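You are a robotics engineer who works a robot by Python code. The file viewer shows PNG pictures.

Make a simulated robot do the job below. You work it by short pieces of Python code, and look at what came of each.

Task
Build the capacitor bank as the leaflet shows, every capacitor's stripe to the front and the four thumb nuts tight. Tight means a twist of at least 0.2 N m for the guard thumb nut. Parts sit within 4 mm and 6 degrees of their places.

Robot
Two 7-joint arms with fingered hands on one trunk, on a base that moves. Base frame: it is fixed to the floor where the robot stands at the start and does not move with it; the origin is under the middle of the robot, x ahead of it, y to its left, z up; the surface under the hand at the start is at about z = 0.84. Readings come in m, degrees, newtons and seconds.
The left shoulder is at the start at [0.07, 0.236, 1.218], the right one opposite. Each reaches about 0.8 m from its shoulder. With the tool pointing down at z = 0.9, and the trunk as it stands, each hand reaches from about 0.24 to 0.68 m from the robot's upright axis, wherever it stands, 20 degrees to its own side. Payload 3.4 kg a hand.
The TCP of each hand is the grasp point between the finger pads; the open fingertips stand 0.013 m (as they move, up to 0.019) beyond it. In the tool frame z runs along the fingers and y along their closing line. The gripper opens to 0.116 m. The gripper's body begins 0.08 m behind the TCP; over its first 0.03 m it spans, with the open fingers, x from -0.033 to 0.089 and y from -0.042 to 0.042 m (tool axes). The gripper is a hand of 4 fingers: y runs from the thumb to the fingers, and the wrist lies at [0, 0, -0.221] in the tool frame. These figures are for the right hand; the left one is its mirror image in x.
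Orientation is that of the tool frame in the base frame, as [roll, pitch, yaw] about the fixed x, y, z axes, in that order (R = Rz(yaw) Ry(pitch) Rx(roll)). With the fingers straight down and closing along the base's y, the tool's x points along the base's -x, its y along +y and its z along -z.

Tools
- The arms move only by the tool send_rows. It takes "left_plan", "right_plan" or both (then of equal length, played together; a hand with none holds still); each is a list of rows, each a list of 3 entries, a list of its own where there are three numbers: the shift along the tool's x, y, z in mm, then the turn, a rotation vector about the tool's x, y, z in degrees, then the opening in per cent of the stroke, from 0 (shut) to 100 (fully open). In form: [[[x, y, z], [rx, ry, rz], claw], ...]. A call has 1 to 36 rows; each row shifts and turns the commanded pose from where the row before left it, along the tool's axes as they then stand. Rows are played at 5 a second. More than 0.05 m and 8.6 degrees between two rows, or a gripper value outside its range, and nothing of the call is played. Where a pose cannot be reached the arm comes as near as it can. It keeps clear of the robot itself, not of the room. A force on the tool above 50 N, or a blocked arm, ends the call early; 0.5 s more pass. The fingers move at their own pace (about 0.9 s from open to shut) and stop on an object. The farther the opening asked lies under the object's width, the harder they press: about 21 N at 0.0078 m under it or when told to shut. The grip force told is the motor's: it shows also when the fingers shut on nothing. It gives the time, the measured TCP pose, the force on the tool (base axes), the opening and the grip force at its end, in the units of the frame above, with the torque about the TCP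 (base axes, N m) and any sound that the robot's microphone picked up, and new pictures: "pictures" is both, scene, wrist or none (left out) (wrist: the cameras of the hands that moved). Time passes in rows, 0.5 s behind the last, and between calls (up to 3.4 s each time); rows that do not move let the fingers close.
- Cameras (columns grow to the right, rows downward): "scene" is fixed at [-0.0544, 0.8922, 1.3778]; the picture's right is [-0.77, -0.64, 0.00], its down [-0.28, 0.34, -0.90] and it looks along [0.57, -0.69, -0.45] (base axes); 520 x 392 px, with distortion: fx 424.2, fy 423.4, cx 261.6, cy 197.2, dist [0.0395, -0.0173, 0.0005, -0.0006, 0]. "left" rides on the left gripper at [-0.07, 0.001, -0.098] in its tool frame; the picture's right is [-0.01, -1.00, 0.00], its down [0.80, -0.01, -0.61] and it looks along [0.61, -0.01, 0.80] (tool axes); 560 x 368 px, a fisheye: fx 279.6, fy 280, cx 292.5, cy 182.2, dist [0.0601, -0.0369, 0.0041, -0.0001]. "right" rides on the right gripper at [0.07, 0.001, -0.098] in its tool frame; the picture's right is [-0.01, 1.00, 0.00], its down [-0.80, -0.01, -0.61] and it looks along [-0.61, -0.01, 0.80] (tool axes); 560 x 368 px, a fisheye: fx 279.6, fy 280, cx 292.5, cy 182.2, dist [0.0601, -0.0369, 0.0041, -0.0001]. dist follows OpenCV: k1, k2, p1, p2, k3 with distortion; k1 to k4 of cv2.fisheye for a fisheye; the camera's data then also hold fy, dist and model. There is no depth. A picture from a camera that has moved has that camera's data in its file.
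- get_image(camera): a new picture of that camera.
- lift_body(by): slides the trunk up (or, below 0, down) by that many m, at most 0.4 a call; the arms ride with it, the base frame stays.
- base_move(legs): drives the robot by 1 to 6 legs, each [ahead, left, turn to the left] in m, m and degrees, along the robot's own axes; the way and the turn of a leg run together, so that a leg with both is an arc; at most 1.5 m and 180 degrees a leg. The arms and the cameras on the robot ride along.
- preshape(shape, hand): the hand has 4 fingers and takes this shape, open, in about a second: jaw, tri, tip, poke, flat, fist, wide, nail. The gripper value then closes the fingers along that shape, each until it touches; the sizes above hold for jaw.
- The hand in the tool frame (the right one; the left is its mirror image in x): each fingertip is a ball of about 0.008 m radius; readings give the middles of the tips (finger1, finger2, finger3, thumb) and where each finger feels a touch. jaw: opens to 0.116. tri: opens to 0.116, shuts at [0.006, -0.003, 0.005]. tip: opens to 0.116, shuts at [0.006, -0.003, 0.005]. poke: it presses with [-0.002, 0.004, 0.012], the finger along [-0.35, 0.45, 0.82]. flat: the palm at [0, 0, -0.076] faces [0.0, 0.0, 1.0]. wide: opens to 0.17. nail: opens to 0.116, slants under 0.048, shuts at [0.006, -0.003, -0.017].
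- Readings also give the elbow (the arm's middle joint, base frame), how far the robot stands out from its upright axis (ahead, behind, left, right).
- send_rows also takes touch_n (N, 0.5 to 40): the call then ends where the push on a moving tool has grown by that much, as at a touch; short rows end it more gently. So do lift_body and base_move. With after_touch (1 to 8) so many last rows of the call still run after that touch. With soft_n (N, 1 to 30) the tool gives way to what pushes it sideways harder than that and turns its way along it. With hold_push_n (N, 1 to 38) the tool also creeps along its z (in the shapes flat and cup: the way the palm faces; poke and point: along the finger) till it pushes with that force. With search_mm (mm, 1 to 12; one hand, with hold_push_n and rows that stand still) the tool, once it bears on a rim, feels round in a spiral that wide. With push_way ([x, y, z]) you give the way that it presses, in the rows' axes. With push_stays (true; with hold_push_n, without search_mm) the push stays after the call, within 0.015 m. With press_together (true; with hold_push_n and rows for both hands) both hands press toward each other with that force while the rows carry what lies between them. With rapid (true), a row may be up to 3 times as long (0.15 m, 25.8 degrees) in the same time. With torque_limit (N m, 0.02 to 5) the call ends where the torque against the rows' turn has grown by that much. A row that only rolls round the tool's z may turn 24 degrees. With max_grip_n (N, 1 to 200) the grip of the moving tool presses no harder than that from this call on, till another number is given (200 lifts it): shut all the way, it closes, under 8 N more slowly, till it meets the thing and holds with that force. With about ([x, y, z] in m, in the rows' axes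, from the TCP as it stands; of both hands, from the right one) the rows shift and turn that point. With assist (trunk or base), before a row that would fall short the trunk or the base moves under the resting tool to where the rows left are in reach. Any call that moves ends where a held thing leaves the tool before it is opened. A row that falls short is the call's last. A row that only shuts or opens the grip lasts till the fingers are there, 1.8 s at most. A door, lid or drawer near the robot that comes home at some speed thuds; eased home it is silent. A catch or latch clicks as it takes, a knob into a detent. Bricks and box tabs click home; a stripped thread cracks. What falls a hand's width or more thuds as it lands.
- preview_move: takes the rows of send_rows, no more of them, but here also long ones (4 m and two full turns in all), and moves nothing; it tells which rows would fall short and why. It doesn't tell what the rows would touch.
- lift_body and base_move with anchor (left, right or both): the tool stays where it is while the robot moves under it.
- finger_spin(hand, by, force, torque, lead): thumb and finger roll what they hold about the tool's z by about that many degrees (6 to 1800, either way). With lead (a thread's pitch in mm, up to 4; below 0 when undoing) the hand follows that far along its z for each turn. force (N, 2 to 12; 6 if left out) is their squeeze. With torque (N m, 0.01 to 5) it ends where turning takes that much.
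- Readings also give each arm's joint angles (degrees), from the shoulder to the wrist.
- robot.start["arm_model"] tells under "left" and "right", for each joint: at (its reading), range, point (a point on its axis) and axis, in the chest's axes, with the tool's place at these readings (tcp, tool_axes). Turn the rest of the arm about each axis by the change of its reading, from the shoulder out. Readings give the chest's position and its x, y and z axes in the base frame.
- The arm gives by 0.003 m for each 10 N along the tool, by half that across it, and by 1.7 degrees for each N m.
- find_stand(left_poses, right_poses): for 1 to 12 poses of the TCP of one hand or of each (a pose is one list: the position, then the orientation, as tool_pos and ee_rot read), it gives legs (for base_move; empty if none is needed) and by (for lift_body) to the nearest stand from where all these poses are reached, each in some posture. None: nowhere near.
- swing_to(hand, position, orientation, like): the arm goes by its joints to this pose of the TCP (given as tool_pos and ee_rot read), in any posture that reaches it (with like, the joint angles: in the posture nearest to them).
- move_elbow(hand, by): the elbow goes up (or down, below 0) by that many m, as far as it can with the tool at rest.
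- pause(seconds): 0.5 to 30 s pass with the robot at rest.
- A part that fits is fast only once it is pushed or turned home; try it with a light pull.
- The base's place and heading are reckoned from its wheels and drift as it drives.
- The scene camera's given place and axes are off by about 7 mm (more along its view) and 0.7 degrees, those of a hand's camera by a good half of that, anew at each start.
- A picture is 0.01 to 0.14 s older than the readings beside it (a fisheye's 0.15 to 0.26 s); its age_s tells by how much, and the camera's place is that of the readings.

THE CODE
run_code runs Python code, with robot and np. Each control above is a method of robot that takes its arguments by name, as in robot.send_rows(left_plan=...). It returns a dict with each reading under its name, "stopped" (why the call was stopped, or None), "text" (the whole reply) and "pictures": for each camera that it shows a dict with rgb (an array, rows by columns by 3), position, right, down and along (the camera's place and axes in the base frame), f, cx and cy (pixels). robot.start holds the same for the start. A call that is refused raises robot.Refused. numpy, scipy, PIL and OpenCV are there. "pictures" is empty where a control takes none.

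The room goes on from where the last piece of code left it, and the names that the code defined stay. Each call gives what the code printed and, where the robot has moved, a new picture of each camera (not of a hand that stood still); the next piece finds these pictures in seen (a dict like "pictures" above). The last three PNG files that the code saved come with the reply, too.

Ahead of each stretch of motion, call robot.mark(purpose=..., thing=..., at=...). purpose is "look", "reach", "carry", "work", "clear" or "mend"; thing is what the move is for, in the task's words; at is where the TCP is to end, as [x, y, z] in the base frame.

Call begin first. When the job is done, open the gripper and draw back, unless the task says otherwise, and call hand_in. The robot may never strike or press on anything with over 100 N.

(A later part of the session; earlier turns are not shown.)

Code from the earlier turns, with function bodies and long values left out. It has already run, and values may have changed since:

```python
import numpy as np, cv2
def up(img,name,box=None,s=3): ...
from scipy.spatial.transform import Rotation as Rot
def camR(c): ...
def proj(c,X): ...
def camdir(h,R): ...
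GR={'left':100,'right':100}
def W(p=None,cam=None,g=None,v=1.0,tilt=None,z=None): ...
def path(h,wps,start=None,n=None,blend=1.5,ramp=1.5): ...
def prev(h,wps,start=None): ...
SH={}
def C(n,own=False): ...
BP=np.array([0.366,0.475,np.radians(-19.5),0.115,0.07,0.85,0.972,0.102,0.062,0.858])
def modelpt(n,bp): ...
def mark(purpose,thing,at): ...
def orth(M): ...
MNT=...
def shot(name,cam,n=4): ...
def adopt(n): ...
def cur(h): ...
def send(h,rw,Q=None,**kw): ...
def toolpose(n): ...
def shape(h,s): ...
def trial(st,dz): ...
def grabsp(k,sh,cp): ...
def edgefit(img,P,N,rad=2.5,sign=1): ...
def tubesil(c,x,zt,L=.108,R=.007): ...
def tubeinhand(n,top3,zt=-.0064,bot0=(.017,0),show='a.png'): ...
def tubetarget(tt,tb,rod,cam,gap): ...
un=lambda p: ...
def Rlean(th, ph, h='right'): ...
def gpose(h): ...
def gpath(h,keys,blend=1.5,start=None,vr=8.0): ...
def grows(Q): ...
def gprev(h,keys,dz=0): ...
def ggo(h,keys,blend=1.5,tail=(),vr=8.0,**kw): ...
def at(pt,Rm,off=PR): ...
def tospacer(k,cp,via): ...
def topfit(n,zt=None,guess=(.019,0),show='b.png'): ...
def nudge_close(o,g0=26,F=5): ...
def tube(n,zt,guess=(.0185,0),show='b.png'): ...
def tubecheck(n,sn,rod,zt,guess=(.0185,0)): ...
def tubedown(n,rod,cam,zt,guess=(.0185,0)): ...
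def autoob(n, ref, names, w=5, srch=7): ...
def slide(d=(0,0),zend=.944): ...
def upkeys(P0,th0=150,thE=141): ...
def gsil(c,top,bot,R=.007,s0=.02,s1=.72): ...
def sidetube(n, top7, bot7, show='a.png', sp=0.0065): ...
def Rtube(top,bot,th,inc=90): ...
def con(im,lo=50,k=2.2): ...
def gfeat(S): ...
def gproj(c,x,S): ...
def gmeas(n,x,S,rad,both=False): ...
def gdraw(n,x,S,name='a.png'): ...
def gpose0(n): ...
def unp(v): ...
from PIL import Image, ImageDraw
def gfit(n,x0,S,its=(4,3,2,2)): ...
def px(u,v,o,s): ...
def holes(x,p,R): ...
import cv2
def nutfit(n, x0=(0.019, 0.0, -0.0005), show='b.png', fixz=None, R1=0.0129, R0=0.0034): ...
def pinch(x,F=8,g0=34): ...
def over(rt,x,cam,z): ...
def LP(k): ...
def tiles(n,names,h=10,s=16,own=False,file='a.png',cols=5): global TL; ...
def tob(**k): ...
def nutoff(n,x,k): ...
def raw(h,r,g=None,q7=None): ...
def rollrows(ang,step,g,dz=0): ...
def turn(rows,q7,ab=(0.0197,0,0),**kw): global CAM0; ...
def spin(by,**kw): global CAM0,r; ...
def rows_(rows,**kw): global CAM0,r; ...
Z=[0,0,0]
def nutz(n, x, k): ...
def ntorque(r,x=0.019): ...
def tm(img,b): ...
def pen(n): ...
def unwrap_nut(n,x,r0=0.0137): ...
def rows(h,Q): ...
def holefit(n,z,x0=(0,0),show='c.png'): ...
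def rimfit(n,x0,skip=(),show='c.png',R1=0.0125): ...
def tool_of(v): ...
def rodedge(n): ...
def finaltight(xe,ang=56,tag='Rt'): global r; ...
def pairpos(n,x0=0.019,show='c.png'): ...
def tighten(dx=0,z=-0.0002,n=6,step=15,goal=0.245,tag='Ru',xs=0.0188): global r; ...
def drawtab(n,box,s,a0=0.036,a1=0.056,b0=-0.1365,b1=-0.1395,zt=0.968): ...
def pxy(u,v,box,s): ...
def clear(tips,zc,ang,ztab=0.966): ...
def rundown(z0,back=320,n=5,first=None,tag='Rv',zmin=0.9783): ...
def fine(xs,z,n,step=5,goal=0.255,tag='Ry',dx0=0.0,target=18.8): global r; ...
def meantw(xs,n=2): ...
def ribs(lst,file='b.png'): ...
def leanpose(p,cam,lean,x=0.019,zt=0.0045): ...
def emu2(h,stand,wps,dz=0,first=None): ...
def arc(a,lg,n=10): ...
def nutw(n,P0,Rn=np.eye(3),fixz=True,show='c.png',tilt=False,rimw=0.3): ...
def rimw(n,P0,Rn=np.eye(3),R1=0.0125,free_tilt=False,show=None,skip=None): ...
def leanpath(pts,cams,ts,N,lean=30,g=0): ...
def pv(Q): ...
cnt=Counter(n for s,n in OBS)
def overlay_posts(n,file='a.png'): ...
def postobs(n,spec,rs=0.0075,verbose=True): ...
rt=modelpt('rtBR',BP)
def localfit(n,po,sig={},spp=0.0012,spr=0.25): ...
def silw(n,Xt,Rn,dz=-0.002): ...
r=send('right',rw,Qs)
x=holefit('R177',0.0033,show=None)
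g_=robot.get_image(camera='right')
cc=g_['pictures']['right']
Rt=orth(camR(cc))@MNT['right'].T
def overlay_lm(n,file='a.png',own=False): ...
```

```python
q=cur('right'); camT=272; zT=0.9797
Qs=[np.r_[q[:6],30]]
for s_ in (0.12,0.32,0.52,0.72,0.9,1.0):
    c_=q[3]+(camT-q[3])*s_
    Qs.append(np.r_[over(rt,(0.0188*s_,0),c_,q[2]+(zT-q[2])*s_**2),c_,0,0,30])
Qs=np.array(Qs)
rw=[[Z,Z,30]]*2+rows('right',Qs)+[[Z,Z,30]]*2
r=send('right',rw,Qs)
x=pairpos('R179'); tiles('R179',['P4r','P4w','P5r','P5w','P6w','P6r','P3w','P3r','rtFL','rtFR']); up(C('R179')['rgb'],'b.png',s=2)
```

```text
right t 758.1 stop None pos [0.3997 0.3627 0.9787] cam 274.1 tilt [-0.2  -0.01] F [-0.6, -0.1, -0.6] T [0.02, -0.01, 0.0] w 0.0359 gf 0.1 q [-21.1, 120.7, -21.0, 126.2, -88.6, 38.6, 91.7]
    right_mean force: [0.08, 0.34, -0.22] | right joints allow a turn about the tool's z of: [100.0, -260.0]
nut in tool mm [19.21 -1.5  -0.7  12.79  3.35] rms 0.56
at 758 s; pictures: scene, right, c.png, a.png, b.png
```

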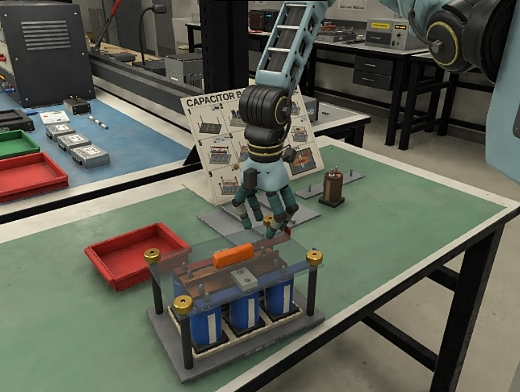

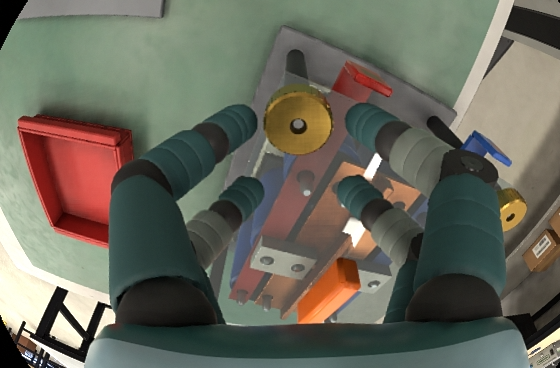

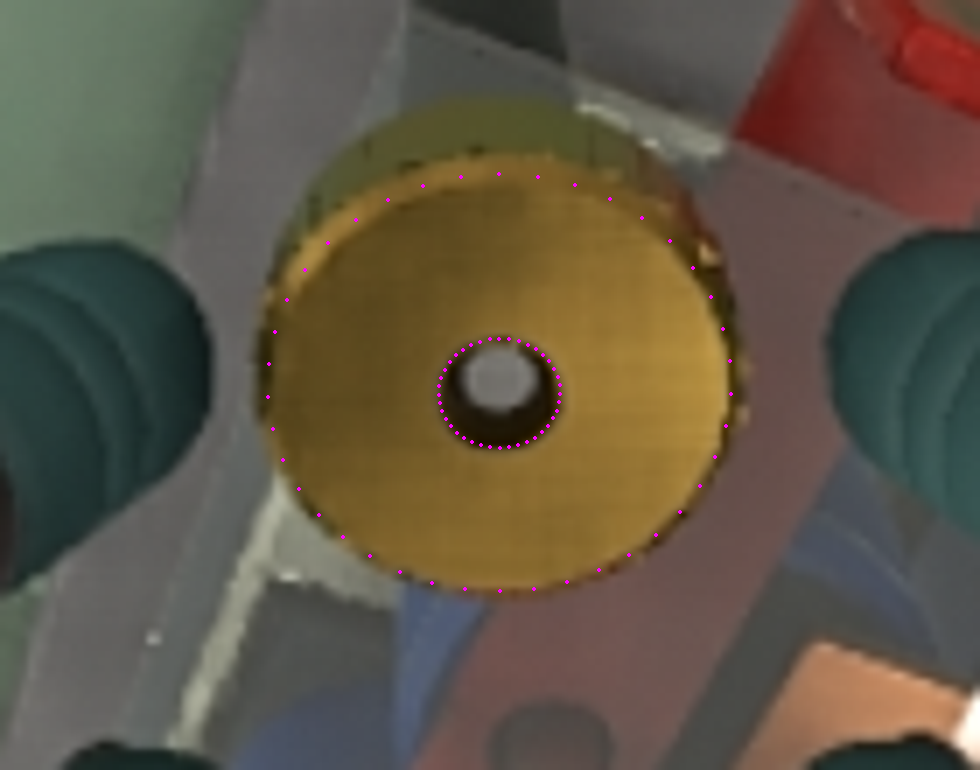

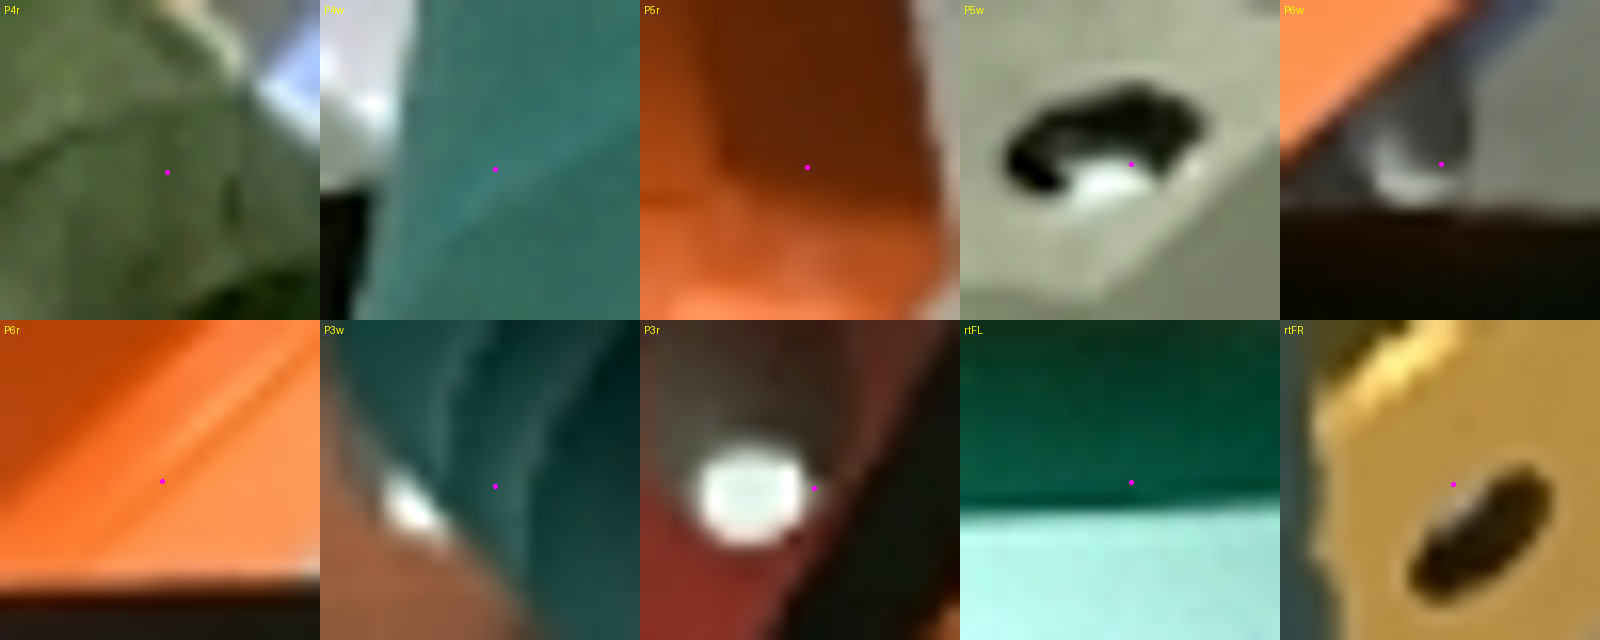

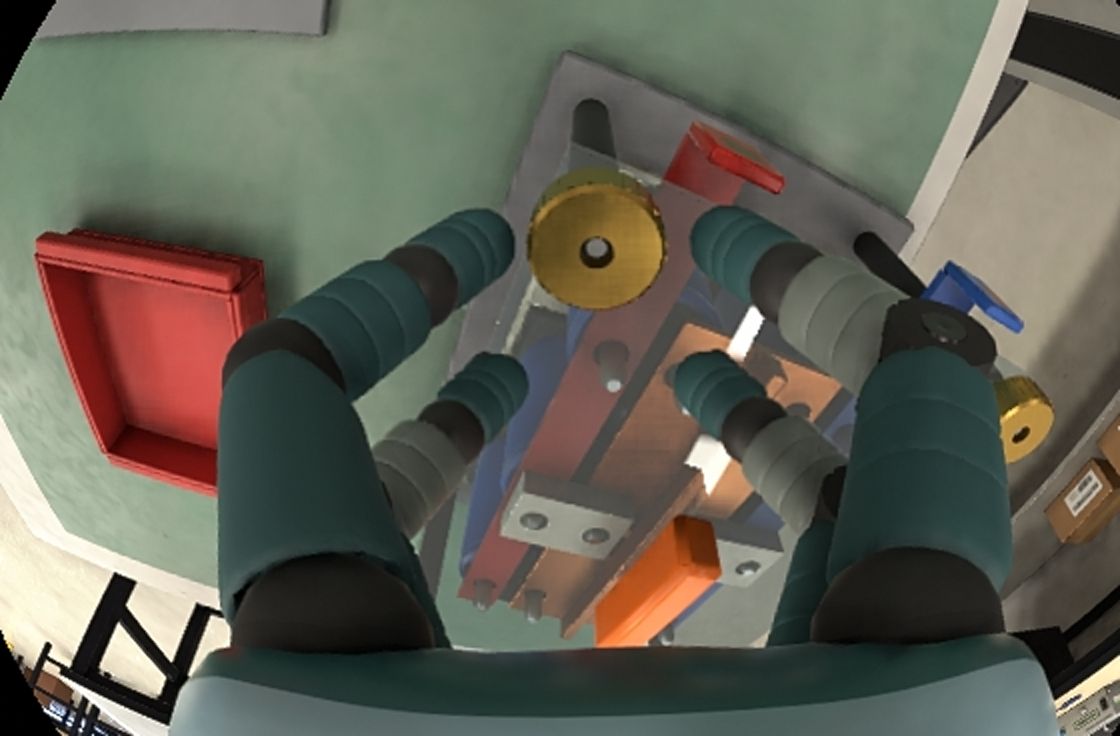

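```python
tob(P5w=(1108,186),P6w=(1412,184),P3r=(750,497))
tiles('R179',['P1r','P1w','P2r','P2w','rtBR'])
```

```text
at 758 s; pictures: a.png
```

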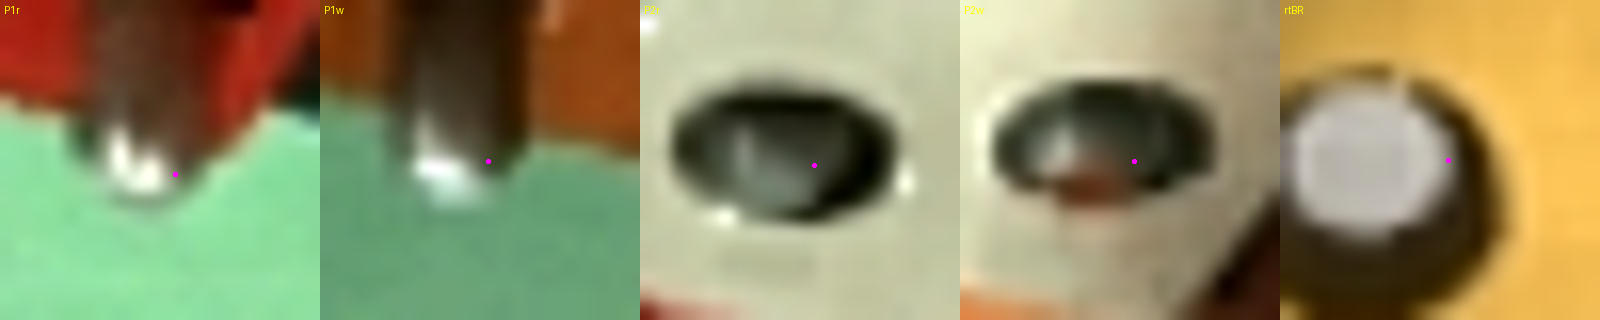

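```python
tob(P1r=(138,186),P1w=(452,184),P2r=(776,184),P2w=(1096,190),rtBR=(1368,160))
localfit('R179',[],spp=0.002); p,R=toolpose('R179'); print(p)
z_=p[2]-0.9777; x=nutfit('R179',fixz=z_,show=None); nutz('R179',x,'BR')
```

```text
sp [-2.12  0.64 -1.26] [-0.11 -0.03 -0.08] sd [0.37 0.26 0.84] res [-0.5 -0.2  0.4  0.2  1.4  0.6  0.   1.   0.2 -0.5 -1.1  0.  -0.3 -1.3
 -0.1  0.1 -1.1  0.3 -0.6 -0.5 -0.1 -0.3]
[0.39795335 0.36315874 0.97664026]
nut in tool mm [19.39 -1.5  -1.06 12.74  3.34] rms 0.56
nut top z 0.9779 in tool [19.42 -1.5  -1.12] miss [-0.12 -0.01] R1 12.73 R0 3.34
at 758 s; pictures: none, as the robot has not moved
```

```python
adopt('R179')
rows_([[[0.5,-1.5,-2.0],Z,30],[Z,Z,26],[Z,Z,24]])
shot('R180','right'); autoob('R180','R179',['P1r','P1w','P2r','P2w','rtBR','P5w','P6w','P3r'])
localfit('R180',[],spp=0.002); p,R=toolpose('R180'); print(p)
z_=p[2]-0.9777; x=nutfit('R180',fixz=z_,show='c.png'); nutz('R180',x,'BR')
```

```text
right t 759.2 stop None pos [0.4011 0.362  0.9795] cam 274.1 tilt [-0.2  -0.01] F [0.4, 0.1, 0.3] T [0.0, -0.02, 0.0] w 0.0282 gf 0.0 q [-20.3, 120.9, -21.5, 126.2, -87.8, 38.8, 91.0]
    right_mean force: [-0.47, 0.03, -0.03] | right joints allow a turn about the tool's z of: [80.0, -260.0]
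{'P1r': 0.94, 'P1w': 0.89, 'P2r': 0.96, 'P2w': 0.94, 'rtBR': 0.98, 'P5w': 0.98, 'P6w': 0.9, 'P3r': 0.98}
sp [-1.53  0.96 -0.8 ] [-0.04 -0.02 -0.07] sd [0.38 0.26 0.85] res [ 0.6  0.4  0.3  0.5 -1.3 -0.  -0.2 -1.6 -0.2 -0.1 -0.3 -0.2 -0.3  0.1
  1.3  0.9 -0.8  0.5 -0.4 -0.2 -0.1 -0.3]
[0.40012817 0.36302189 0.9785946 ]
nut in tool mm [18.99  0.58  0.89 12.73  3.36] rms 0.5
nut top z 0.978 in tool [19.11  0.57  0.66] miss [-0.21 -0.03] R1 12.7 R0 3.35
at 759 s; pictures: scene, right, c.png
```

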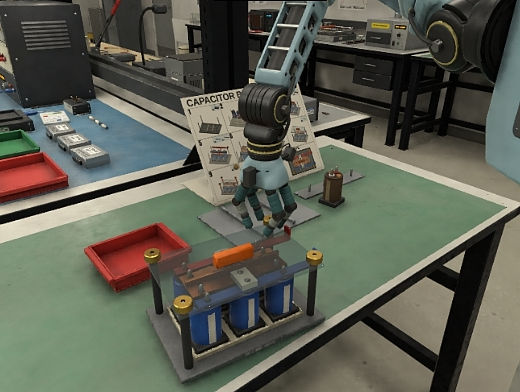

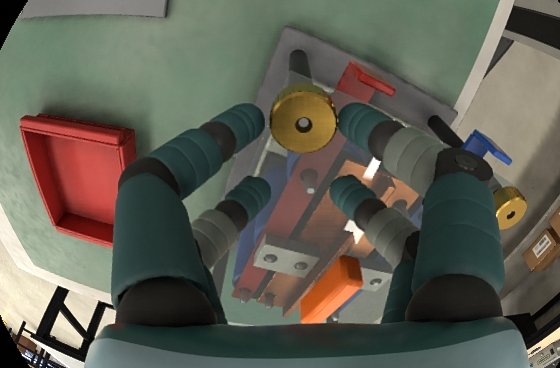

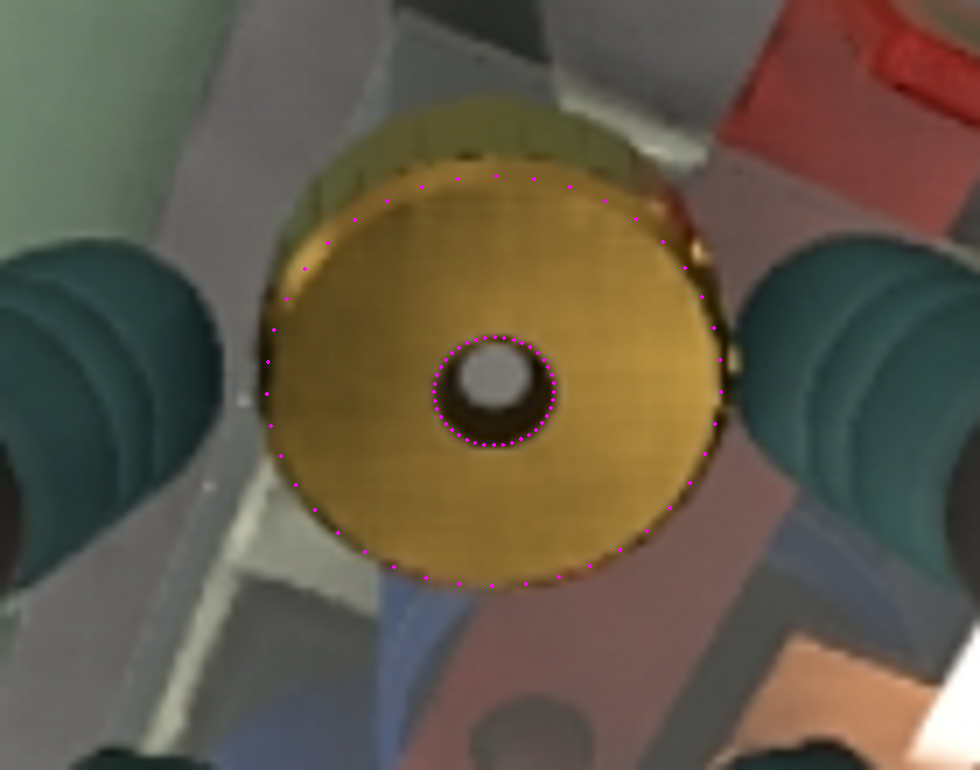

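```python
adopt('R180'); mark('work','thumb nut',cur('right')[:3])
rows_([[Z,Z,0]]*6,max_grip_n=200)
shot('R181','right',2); x=nutfit('R181',fixz=0.0008,show=None); ntorque(r,x[0])
xs,best=fine(x[0],0.0008,4,step=7,goal=0.245,tag='Rz')
print(xs,best)
```

```text
right t 761.3 stop None pos [0.4014 0.3631 0.9775] cam 274.0 tilt [-0.21  0.09] F [1.0, 0.3, -0.8] T [0.06, 0.04, -0.12] w 0.0141 gf 21.4 q [-20.3, 120.8, -21.5, 126.1, -87.8, 38.7, 91.0]
    right_mean force: [0.11, 0.13, 0.17] | right_touch: [[0.0185, 0.014, 0.0041], -, -, [0.0179, -0.0125, 0.0039]] | right joints allow a turn about the tool's z of: [80.0, -260.0]
nut in tool mm [18.69  1.19  0.8  12.71  3.42] rms 0.6
twist about the nut -0.139
right t 762.1 stop None pos [0.4032 0.3611 0.9779] cam 267.6 tilt [-0.19  0.21] F [0.8, 0.7, 0.4] T [0.03, -0.01, 0.14] w 0.0139 gf 21.0 q [-20.1, 120.6, -21.7, 125.6, -87.1, 38.8, 96.3]
    right_touch: [[0.0199, 0.0137, 0.0039], -, -, [0.0183, -0.0124, 0.0036]] | right joints allow a turn about the tool's z of: [90.0, -270.0]
   >>> x 18.6 F [-0.7 -0.8 -0.4] twist [0.126]
right t 762.9 stop None pos [0.4057 0.3615 0.9789] cam 260.6 tilt [-0.1   0.02] F [0.3, -0.6, -0.1] T [0.01, 0.01, 0.16] w 0.0138 gf 21.3 q [-19.8, 120.6, -22.1, 125.3, -86.8, 38.6, 102.6]
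    right_touch: [[0.0178, 0.0139, 0.0042], -, -, [0.0184, -0.0127, 0.0042]] | right joints allow a turn about the tool's z of: [70.0, -270.0]
   >>> x 18.5 F [ 0.5 -0.4  0.1] twist [0.153]
right t 763.8 stop None pos [0.4072 0.3614 0.9793] cam 253.9 tilt [-0.41  0.01] F [-0.7, 0.2, 0.1] T [0.0, 0.04, 0.3] w 0.0138 gf 21.2 q [-20.1, 120.7, -21.8, 124.9, -86.6, 38.9, 109.3]
    right_touch: [[0.0183, 0.015, 0.0041], -, -, [0.0184, -0.0122, 0.0043]] | right joints allow a turn about the tool's z of: [80.0, -280.0]
   >>> x 18.7 F [ 0.   0.7 -0.1] twist [0.314 0.306 0.279]
0.018685104494461712 0.2996339832417417
at 765 s; pictures: scene, right
```

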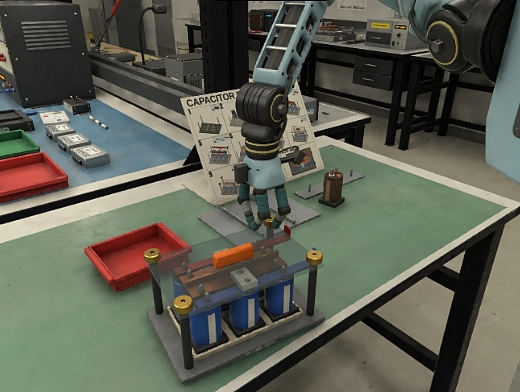

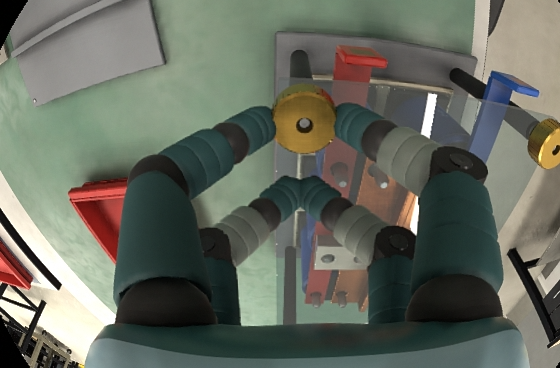

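```python
for k in ('BL','FL','FR','BR'):
    a=modelpt('rt'+k,BP); print(k)
    for n,c in SH.items():
        if c['cam']!='right': continue
        s=c['st']
        if 'right_tool_pos' not in s or s.get('right_shape') not in('tip','nail'): continue
        p=np.array(s['right_tool_pos'])
        if np.linalg.norm(p[:2]-a[:2])<0.03 and p[2]<0.986 and s['t']>400:
            Rm=Rot.from_euler('xyz',s['right_ee_rot'],degrees=True).as_matrix(); pr=np.linalg.norm(p[:2]-a[:2])>0.01
            aa=Rm@np.array([0.0188*pr,0,0]); F=np.array(s['right_ft_force']); t=s['right_wrist_torque'][2]-(aa[0]*F[1]-aa[1]*F[0])
            print('  ',s['t'],n,'pair' if pr else 'mid','w',s['right_grip_width'],'gf',s['right_grip_force'],'yaw',s['right_ee_rot'][2],'F',F,'Tz',s['right_wrist_torque'][2],'twist',round(t,3))
```

```text
BL
   429.7 R113 pair w 0.0155 gf 8.0 yaw -25.3 F [ 1.3 -0.5 -1.9] Tz -0.02 twist -0.022
   437.6 R114 pair w 0.0152 gf 9.7 yaw 28.8 F [ 1.2 -1.6  2.1] Tz 0.0 twist 0.037
   443.1 R115 pair w 0.0237 gf 0.1 yaw 13.8 F [-0.2  0.1 -1. ] Tz 0.02 twist 0.017
   447.1 R116 mid w 0.0177 gf 0.1 yaw -34.5 F [0.6 0.  0.1] Tz -0.01 twist -0.01
   448.6 R117 mid w 0.0002 gf 13.8 yaw -34.6 F [-1.3  0.1  0. ] Tz 0.02 twist 0.02
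   451.9 R118 mid w 0.0002 gf 19.8 yaw 13.5 F [-2.3 -1.1  0.3] Tz 0.02 twist 0.02
   456.0 R119 mid w 0.0185 gf 0.0 yaw -34.3 F [-0.1 -0.5 -0.2] Tz -0.02 twist -0.02
   459.7 R120 mid w 0.0003 gf 20.3 yaw 13.5 F [-2.8 -0.1 -0.4] Tz 0.02 twist 0.02
   468.6 R121 mid w 0.0 gf 19.9 yaw 13.8 F [-1.9 -6.2 -0.5] Tz 0.2 twist 0.2
   470.1 R122 mid w 0.0 gf 19.7 yaw -6.2 F [-3.7 -5.8  1.9] Tz 0.23 twist 0.23
   472.7 R123 pair w 0.0395 gf 0.1 yaw 41.7 F [ 0.2 -0.3 -0.5] Tz 0.02 twist 0.027
   474.2 R124 pair w 0.0163 gf 0.0 yaw 41.6 F [-0.3  0.2  1.9] Tz -0.03 twist -0.037
   478.2 R125 pair w 0.0143 gf 21.3 yaw 2.2 F [-6.9 -1.4 -0.3] Tz 0.21 twist 0.231
   480.2 R126 pair w 0.0132 gf 20.9 yaw -11.9 F [-11.   -1.3  -0.2] Tz 0.09 twist 0.157
   484.2 R127 pair w 0.0391 gf 0.0 yaw 35.8 F [ 0.3  0.9 -1.6] Tz -0.02 twist -0.03
   486.5 R128 pair w 0.0156 gf 21.1 yaw 35.7 F [0.2 0.3 0.2] Tz 0.02 twist 0.018
   489.0 R129 pair w 0.0146 gf 21.6 yaw 12.0 F [5.1 2.9 0.9] Tz 0.14 twist 0.107
   489.0 R130 pair w 0.0146 gf 21.6 yaw 12.0 F [5.1 2.9 0.9] Tz 0.14 twist 0.107
   491.7 R131 pair w 0.0147 gf 21.1 yaw 11.9 F [ 4.4  2.2 -0.1] Tz 0.12 twist 0.097
   494.0 R132 pair w 0.0142 gf 14.3 yaw 11.9 F [ 2.2 -0.5  1. ] Tz 0.02 twist 0.038
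   496.3 R133 pair w 0.033 gf 0.0 yaw 35.7 F [ 0.  -0.1  0.9] Tz 0.0 twist 0.002
   498.2 Rp0 pair w 0.0208 gf 0.0 yaw 35.7 F [ 0.7 -0.7 -1.3] Tz 0.03 twist 0.048
   498.2 Rp1 pair w 0.0208 gf 0.0 yaw 35.7 F [ 0.7 -0.7 -1.3] Tz 0.03 twist 0.048
   498.2 Rp2 pair w 0.0208 gf 0.0 yaw 35.7 F [ 0.7 -0.7 -1.3] Tz 0.03 twist 0.048
   498.2 Rp3 pair w 0.0208 gf 0.0 yaw 35.7 F [ 0.7 -0.7 -1.3] Tz 0.03 twist 0.048
   498.2 R134 pair w 0.0208 gf 0.0 yaw 35.7 F [ 0.7 -0.7 -1.3] Tz 0.03 twist 0.048
   504.9 R135 pair w 0.015 gf 21.2 yaw -3.9 F [-9.  -1.9  0.1] Tz 0.21 twist 0.257
FL
   525.0 R141 mid w 0.0001 gf 7.6 yaw -15.1 F [-4.1  1.1 -2.9] Tz -0.03 twist -0.03
   528.7 Rq0 mid w 0.0001 gf 14.1 yaw 21.0 F [-1.5 -0.6 -0.8] Tz 0.05 twist 0.05
   537.5 Rq1 mid w 0.0 gf 10.7 yaw 21.0 F [-1.4  0.3 -0.1] Tz 0.02 twist 0.02
   546.3 Rq2 mid w 0.0 gf 11.1 yaw 20.8 F [-3.5 -0.4 -0.1] Tz 0.0 twist 0.0
   554.9 Rq3 mid w 0.0 gf 9.0 yaw 81.1 F [-0.6  0.7 -1. ] Tz 0.01 twist 0.01
   556.2 R142 mid w 0.0 gf 13.3 yaw 20.9 F [-1.9 -0.8  0.2] Tz 0.06 twist 0.06
   563.6 R143 mid w 0.0 gf 20.0 yaw 177.5 F [-0.2 -0.8  1. ] Tz 0.02 twist 0.02
   565.4 R144 pair w 0.0377 gf 0.1 yaw 177.8 F [0.3 0.3 0.2] Tz 0.01 twist 0.016
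   567.6 Rt2a pair w 0.0158 gf 20.9 yaw 177.8 F [1.4 0.4 0.2] Tz 0.07 twist 0.079
   574.8 R145 pair w 0.0358 gf 0.1 yaw 121.9 F [ 0.3 -0.2 -0.4] Tz -0.02 twist -0.017
   577.3 R146 pair w 0.0151 gf 21.1 yaw 122.0 F [-0.1  0.   0.4] Tz 0.11 twist 0.108
   578.5 Ru0 pair w 0.0152 gf 20.7 yaw 107.5 F [-1.8  7.7  0.9] Tz 0.23 twist 0.241
   579.6 Ru1 pair w 0.0153 gf 21.1 yaw 92.5 F [-2.1  2.9 -0.3] Tz 0.26 twist 0.223
   580.9 Ru2 pair w 0.0152 gf 20.5 yaw 77.3 F [-3.3 -5.8  1. ] Tz 0.19 twist 0.153
   582.2 Ru3 pair w 0.0152 gf 20.8 yaw 62.3 F [ -5.3 -10.1  -0.2] Tz 0.31 twist 0.31
   582.2 R147 pair w 0.0152 gf 20.8 yaw 62.3 F [ -5.3 -10.1  -0.2] Tz 0.31 twist 0.31
FR
   609.5 R154 mid w 0.0 gf 6.0 yaw -19.3 F [-1.1  0.9  0.3] Tz -0.02 twist -0.02
   613.2 Rv0 mid w 0.0 gf 14.0 yaw 21.1 F [0.  1.8 1.8] Tz 0.0 twist 0.0
   622.1 Rv1 mid w 0.0 gf 9.5 yaw 20.8 F [-1.8 -0.7 -0.5] Tz 0.01 twist 0.01
   630.8 Rv2 mid w 0.0 gf 14.2 yaw 20.9 F [1.9 0.8 0.1] Tz 0.03 twist 0.03
   638.9 Rv3 mid w 0.0001 gf 13.8 yaw 65.8 F [ 3.  -3.1  2.9] Tz -0.02 twist -0.02
   642.5 R155 pair w 0.0351 gf 0.1 yaw -99.3 F [-0.1  0.1 -0.6] Tz 0.03 twist 0.032
   644.8 R156 pair w 0.0147 gf 21.4 yaw -99.4 F [-0.1 -0.7 -0.2] Tz -0.07 twist -0.07
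   650.1 Rw3 pair w 0.0146 gf 20.3 yaw -159.2 F [7.8 3.3 0.6] Tz 0.16 twist 0.166
   651.4 Rw4 pair w 0.0147 gf 20.9 yaw -174.2 F [5.3 1.1 1.3] Tz 0.07 twist 0.081
   652.7 Rw5 pair w 0.0146 gf 21.0 yaw 171.0 F [-4.   4.4  0.1] Tz 0.11 twist 0.18
   652.7 R157 pair w 0.0146 gf 21.0 yaw 171.0 F [-4.   4.4  0.1] Tz 0.11 twist 0.18
   654.7 Rx1 pair w 0.0147 gf 20.9 yaw 163.2 F [-6.3  5.6 -0.3] Tz 0.16 twist 0.227
   655.6 Rx2 pair w 0.0147 gf 20.8 yaw 159.1 F [-4.1  4.2 -0.5] Tz 0.11 twist 0.156
   656.3 Rx3 pair w 0.0147 gf 21.3 yaw 155.2 F [-3.7  4.1  0.3] Tz 0.11 twist 0.151
   661.5 R158 pair w 0.034 gf 0.0 yaw -109.5 F [-0.2  0.6 -0.3] Tz -0.01 twist -0.003
   665.3 R159 pair w 0.0128 gf 21.0 yaw -108.9 F [-2.4 -0.6 13. ] Tz -0.05 twist -0.011
   666.1 Ry0 pair w 0.0123 gf 21.3 yaw -113.6 F [0.1 1.  1.5] Tz 0.01 twist 0.016
   666.8 Ry1 pair w 0.0122 gf 21.9 yaw -118.7 F [-1.   0.4  1. ] Tz -0.01 twist 0.01
   667.5 Ry2 pair w 0.0123 gf 21.0 yaw -123.4 F [-6.1 -1.9 19.3] Tz 0.4 twist 0.476
   669.5 Ry3 pair w 0.0123 gf 21.5 yaw -128.9 F [-5.9 -2.  23. ] Tz 0.5 twist 0.563
   671.3 Ry4 pair w 0.0118 gf 20.7 yaw -134.1 F [-6.2 -0.2 21.9] Tz 0.44 twist 0.521
   674.4 R160 pair w 0.0328 gf 0.0 yaw -134.3 F [-0.3  0.3 -0.4] Tz 0.02 twist 0.028
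   677.1 R161 pair w 0.0155 gf 20.4 yaw -134.3 F [ 0.8 -1.3 -0.4] Tz 0.03 twist 0.002
BR
   728.4 Rw0 mid w 0.0002 gf 14.3 yaw -171.1 F [-0.8  0.3  0.2] Tz 0.01 twist 0.01
   737.5 Rw1 mid w 0.0002 gf 10.4 yaw -171.2 F [-0.6 -0.3 -0.4] Tz -0.01 twist -0.01
   746.9 Rw2 mid w 0.0 gf 10.2 yaw -171.2 F [ 3.1 -0.6  0.1] Tz 0.02 twist 0.02
   754.2 Rx0 mid w 0.0 gf 14.1 yaw -125.5 F [-1.1  2.4  2.2] Tz -0.03 twist -0.03
   762.1 Rz0 pair w 0.0139 gf 21.0 yaw -92.7 F [0.8 0.7 0.4] Tz 0.14 twist 0.126
   762.9 Rz1 pair w 0.0138 gf 21.3 yaw -99.7 F [ 0.3 -0.6 -0.1] Tz 0.16 twist 0.153
   717.5 R174 mid w 0.0169 gf 0.1 yaw -58.6 F [-0.3 -0.2 -0.6] Tz 0.0 twist 0.0
   720.2 R175 mid w 0.0001 gf 10.0 yaw -173.3 F [-0.7  0.4 -0.1] Tz 0.04 twist 0.04
   724.7 R176 mid w 0.0166 gf 0.0 yaw 148.7 F [ 0.4 -0.3 -0.4] Tz -0.01 twist -0.01
   750.8 R177 mid w 0.018 gf 0.1 yaw 148.5 F [-0.7 -0.2  0.9] Tz 0.03 twist 0.03
   754.2 R178 mid w 0.0 gf 14.1 yaw -125.5 F [-1.1  2.4  2.2] Tz -0.03 twist -0.03
   758.1 R179 pair w 0.0359 gf 0.1 yaw -86.2 F [-0.6 -0.1 -0.6] Tz 0.0 twist 0.011
   759.2 R180 pair w 0.0282 gf 0.0 yaw -86.2 F [0.4 0.1 0.3] Tz 0.0 twist -0.008
   761.3 R181 pair w 0.0141 gf 21.4 yaw -86.3 F [ 1.   0.3 -0.8] Tz -0.12 twist -0.139
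   763.8 Rz2 pair w 0.0138 gf 21.2 yaw -106.4 F [-0.7  0.2  0.1] Tz 0.3 twist 0.314
at 765 s; pictures: none, as the robot has not moved
```

```python
q=cur('right'); print(q)
bl=modelpt('rtBL',BP); camB=345
pB=np.array(over(bl,(0.0188,0),camB,0.9792))
wps=[W(z=0.998,v=0.5,tilt=(0,0)),W(p=[*(q[:2]*0.7+pB[:2]*0.3),1.008],cam=q[3]+(camB-q[3])*0.33),W(p=[pB[0],pB[1],1.002],cam=camB),W(p=pB,v=0.4)]
GR['right']=30
prev('right',wps)
Qp=path('right',wps); print(Qp[:,:4].round(3))
```

```text
[ 4.07654954e-01  3.60827059e-01  9.79068282e-01  2.53881962e+02
 -4.12038222e-01  1.49780286e-02  0.00000000e+00]
15 rows: every row is in reach
right fingertips at the last pose, as now bent (base frame): [[0.474, 0.54, 0.977], [0.442, 0.565, 0.977], [0.444, 0.574, 0.977], [0.482, 0.575, 0.977]]
[[  0.408   0.361   0.979 253.882]
 [  0.408   0.361   0.986 253.934]
 [  0.409   0.368   0.998 257.303]
 [  0.413   0.383   1.002 264.95 ]
 [  0.417   0.4     1.004 272.993]
 [  0.421   0.417   1.007 281.037]
 [  0.425   0.434   1.007 289.081]
 [  0.43    0.453   1.007 297.125]
 [  0.435   0.472   1.006 305.169]
 [  0.439   0.491   1.005 313.212]
 [  0.444   0.51    1.004 321.256]
 [  0.448   0.529   1.004 329.3  ]
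 [  0.453   0.548   1.003 337.344]
 [  0.456   0.563   0.998 343.65 ]
 [  0.457   0.566   0.985 345.   ]
 [  0.457   0.566   0.979 345.   ]]
at 765 s; pictures: scene
```

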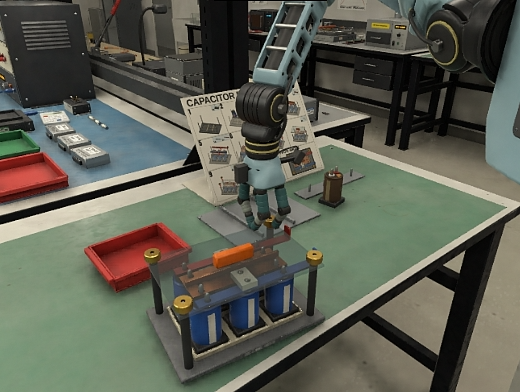

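```python
mark('clear','thumb nut',[q[0],q[1],0.998])
wps[-1]=W(p=pB+[0,0,0.0005],v=0.35)
GR['right']=33; Qp=path('right',wps); rw=rows('right',Qp)
mark('reach','thumb nut',pB)
r=send('right',[[Z,Z,33]]*2+rw+[[Z,Z,33]],Qp)
x=pairpos('R182'); tiles('R182',['P1r','P1w','P6r','P6w','rtBL','rtFL','P5r','P5w','P2r','P2w']); up(C('R182')['rgb'],'b.png',s=2)
```

```text
right t 769.6 stop None pos [0.4583 0.5663 0.9799] cam 344.8 tilt [ 0.05 -0.04] F [-0.4, 0.0, -0.7] T [-0.02, -0.01, 0.05] w 0.0393 gf 0.1 q [-66.5, 141.1, 26.4, 81.3, -57.0, 48.7, 5.3]
    right joints allow a turn about the tool's z of: [170.0, -170.0]
nut in tool mm [17.12  1.76  2.5  12.82  3.28] rms 0.53
at 770 s; pictures: scene, right, c.png, a.png, b.png
```

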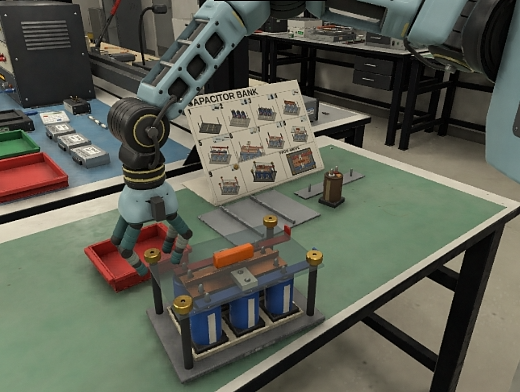

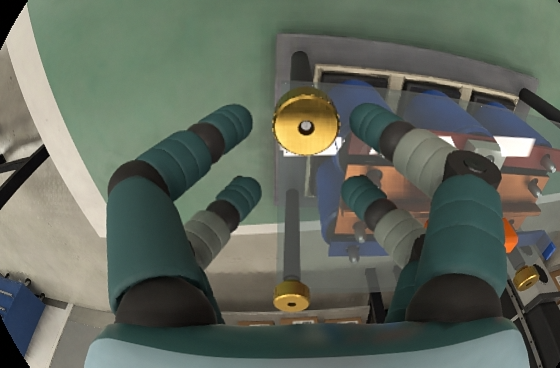

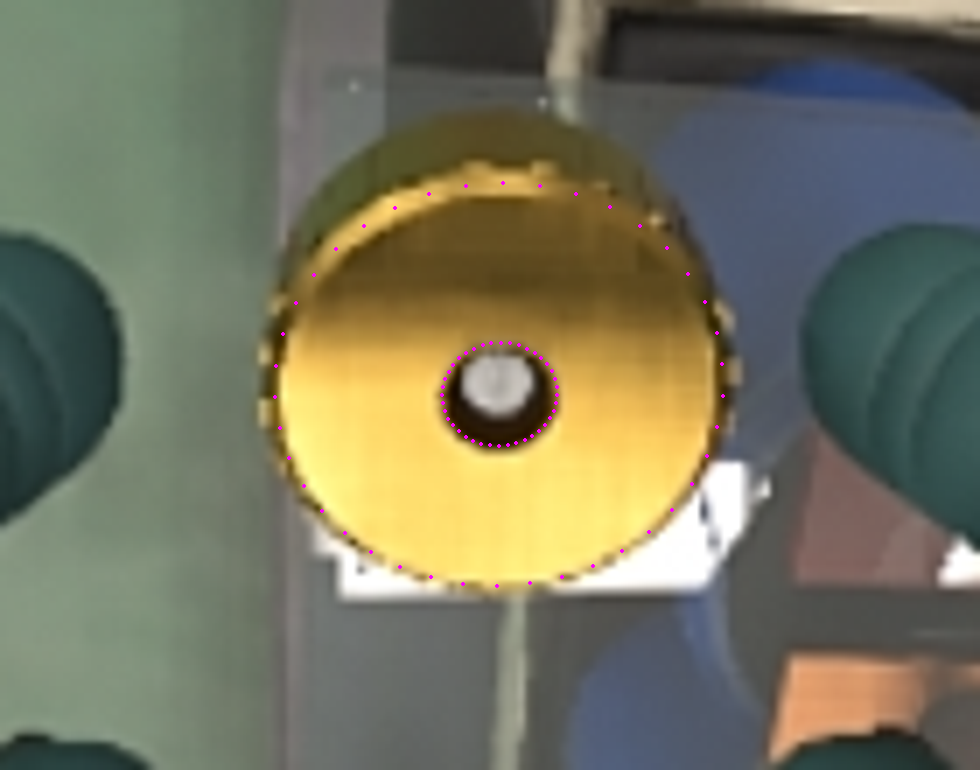

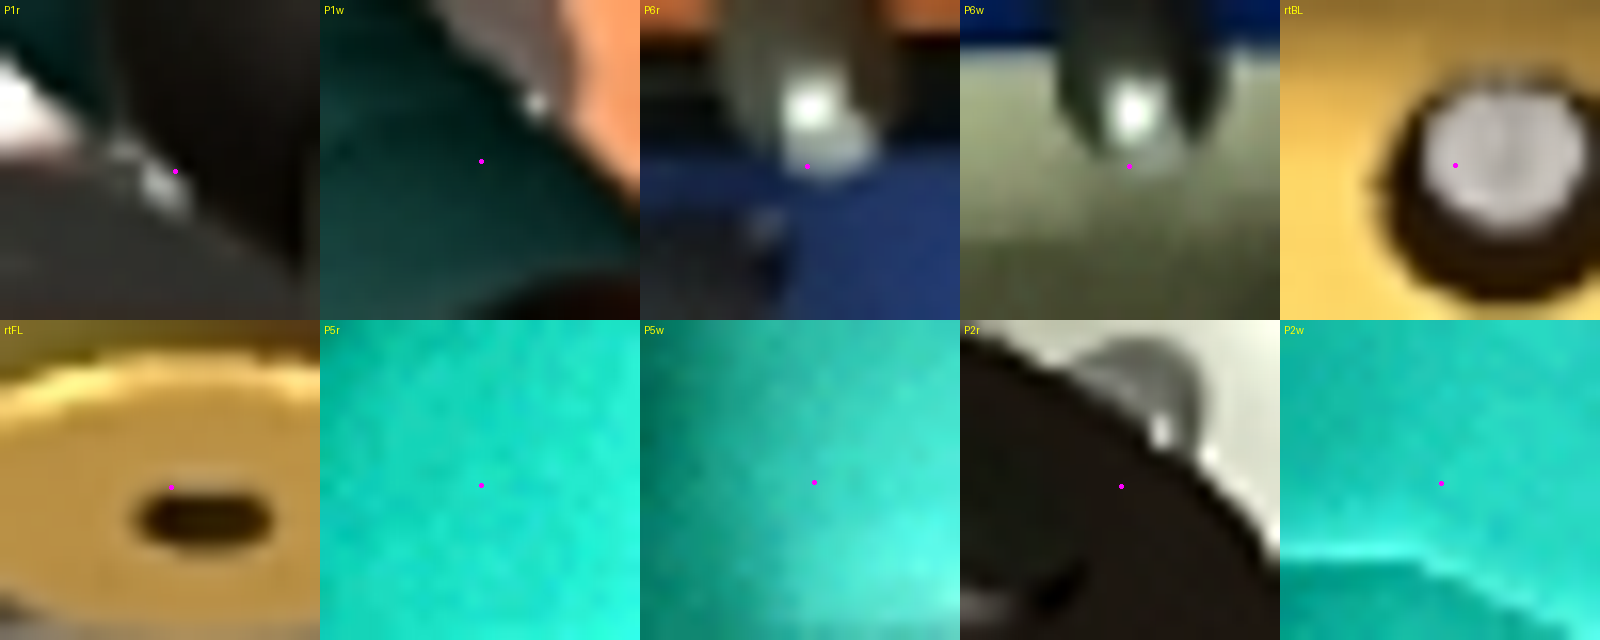

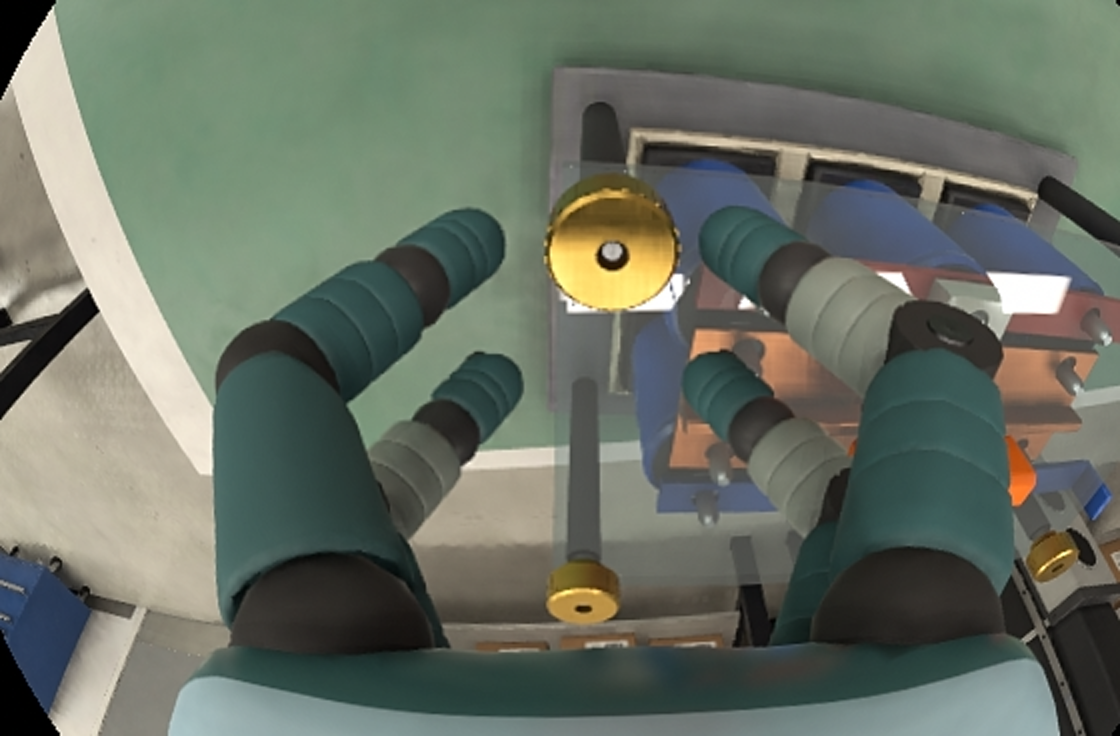

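```python
tob(P6r=(828,150),P6w=(1146,152),rtBL=(1503,152),rtFL=(204,488))
tiles('R182',['P3r','P3w','rtFR'],cols=3)
```

```text
at 770 s; pictures: a.png
```

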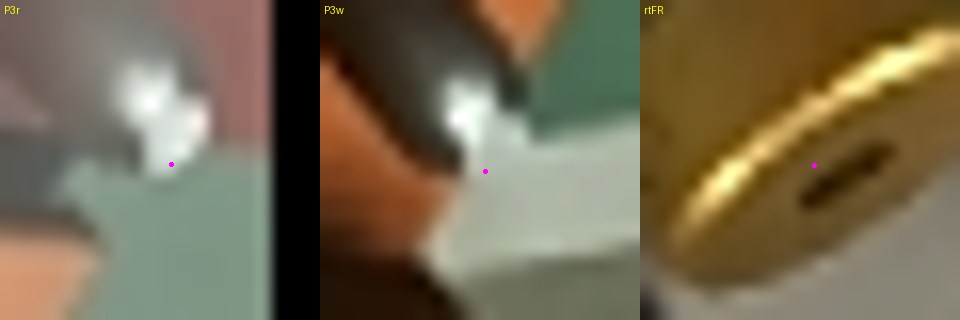

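```python
tob(P3r=(178,138),P3w=(497,146),rtFR=(832,157))
localfit('R182',[],spp=0.002); p,R=toolpose('R182'); print(p)
z_=p[2]-0.9777; x=nutfit('R182',fixz=z_,show=None); nutz('R182',x,'BL')
```

```text
sp [-0.07  1.31  0.53] [-0.15 -0.1  -0.11] sd [0.28 0.35 0.61] res [ 0.9  0.7  1.2  0.5 -0.7 -0.5 -0.7 -0.9  0.1  0.7 -0.2  0.8 -0.4 -1.4
 -0.   0.7  0.3 -0.6 -0.4 -0.4]
[0.45909924 0.56744864 0.97981591]
nut in tool mm [17.3   1.75  2.12 12.8   3.26] rms 0.63
nut top z 0.9779 in tool [17.35  1.75  2.02] miss [0.03 0.19] R1 12.78 R0 3.26
at 770 s; pictures: none, as the robot has not moved
```

```python
adopt('R182')
rows_([[[-1.4,1.4,1.0],Z,30],[Z,Z,27],[Z,Z,25]])
shot('R183','right'); autoob('R183','R182',['P6r','P6w','rtBL','rtFL','P3r','P3w','rtFR'])
localfit('R183',[],spp=0.002); p,R=toolpose('R183'); print(p)
z_=p[2]-0.9777; x=nutfit('R183',fixz=z_,show='c.png')
ok=abs(x[0]-0.0188)<0.0008 and abs(x[1])<0.001 and 0.9775<p[2]<0.9800; print(ok)
if ok:
    adopt('R183'); mark('work','thumb nut',cur('right')[:3])
    rows_([[Z,Z,0]]*6,max_grip_n=200)
    shot('R184','right',2); x=nutfit('R184',fixz=z_,show=None); ntorque(r,x[0])
    xs,best=fine(x[0],z_,4,step=5,goal=0.26,tag='Rza'); print(xs,best)
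```

```text
right t 771.0 stop None pos [0.4572 0.5658 0.9793] cam 344.2 tilt [ 0.14 -0.25] F [0.5, -0.2, -0.4] T [0.02, -0.03, -0.01] w 0.0297 gf 0.0 q [-66.3, 141.1, 26.1, 82.0, -57.3, 48.2, 5.8]
    right_mean force: [-0.13, -0.14, 0.16] | right joints allow a turn about the tool's z of: [170.0, -170.0]
{'P6r': 0.97, 'P6w': 0.93, 'rtBL': 0.94, 'rtFL': 0.99, 'P3r': 0.98, 'P3w': 0.98, 'rtFR': 0.96}
sp [-0.51  0.99 -1.4 ] [-0.09 -0.14 -0.14] sd [0.27 0.34 0.61] res [ 0.7  0.4  1.   1.1 -0.6 -0.5 -0.4 -1.2  0.2  0.5 -0.4  0.8 -0.4 -1.4
 -0.3  0.5 -0.7 -0.4 -0.6 -0.5]
[0.45781229 0.56667439 0.97751325]
nut in tool mm [18.47  0.49 -0.19 12.85  3.41] rms 0.56
True
right t 773.3 stop None pos [0.4572 0.5658 0.9789] cam 344.2 tilt [ 0.07 -0.12] F [0.6, -0.1, 0.5] T [-0.04, 0.04, 0.04] w 0.0155 gf 20.7 q [-66.4, 141.2, 26.1, 81.9, -57.2, 48.3, 5.7]
    right_mean force: [0.3, 0.37, 0.14] | right_touch: [[0.0182, 0.0134, 0.004], -, -, [0.0194, -0.0129, 0.004]] | right joints allow a turn about the tool's z of: [170.0, -170.0]
nut in tool mm [ 1.846e+01  1.000e-02 -1.900e-01  1.294e+01  3.430e+00] rms 0.63
twist about the nut 0.039
right t 774.2 stop None pos [0.4587 0.5664 0.9782] cam 339.7 tilt [0.13 0.06] F [-0.4, 0.2, -4.1] T [0.0, 0.1, 0.17] w 0.0155 gf 21.1 q [-66.2, 141.6, 25.6, 81.5, -56.1, 48.3, 9.6]
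    right_touch: [[0.0176, 0.0132, 0.0044], -, -, [0.0184, -0.0135, 0.0037]] | right joints allow a turn about the tool's z of: [160.0, -180.0]
   >>> x 18.3 F [-0.4 -0.   4.1] twist [0.169]
right t 775.2 stop None pos [0.4606 0.5678 0.9788] cam 334.9 tilt [0.22 0.01] F [5.9, -1.9, -2.0] T [0.01, 0.07, 0.05] w 0.0155 gf 21.0 q [-66.2, 142.2, 25.1, 80.9, -55.0, 48.0, 13.9]
    right_touch: [[0.0167, 0.0131, 0.0044], -, -, [0.0173, -0.0131, 0.0041]] | right joints allow a turn about the tool's z of: [160.0, -180.0]
   >>> x 17.7 F [ 6.1 -0.8  2. ] twist [0.036]
right t 776.0 stop None pos [0.462  0.5696 0.9803] cam 329.8 tilt [0.14 0.04] F [5.5, -2.3, -1.2] T [0.02, -0.01, 0.19] w 0.0151 gf 20.7 q [-66.2, 142.8, 24.5, 80.5, -53.9, 47.9, 18.1]
    right_touch: [[0.0169, 0.0127, 0.0037], -, -, [0.0168, -0.0124, 0.004]] | right joints allow a turn about the tool's z of: [150.0, -190.0]
   >>> x 16.2 F [ 5.9 -0.8  1.2] twist [0.177]
right t 777.1 stop None pos [0.4629 0.5703 0.9774] cam 324.6 tilt [ 0.22 -0.03] F [6.9, -4.0, -0.1] T [0.0, -0.02, 0.24] w 0.0151 gf 20.6 q [-66.0, 143.6, 23.7, 80.1, -52.8, 47.4, 22.9]
    right_touch: [[0.017, 0.0131, 0.0039], -, -, [0.0182, -0.0129, 0.0044]] | right joints allow a turn about the tool's z of: [150.0, -190.0]
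   >>> x 15.9 F [ 7.9 -0.8  0.1] twist [0.228]
0.015881095140688167 0.2276429347091215
at 777 s; pictures: scene, right, c.png
```

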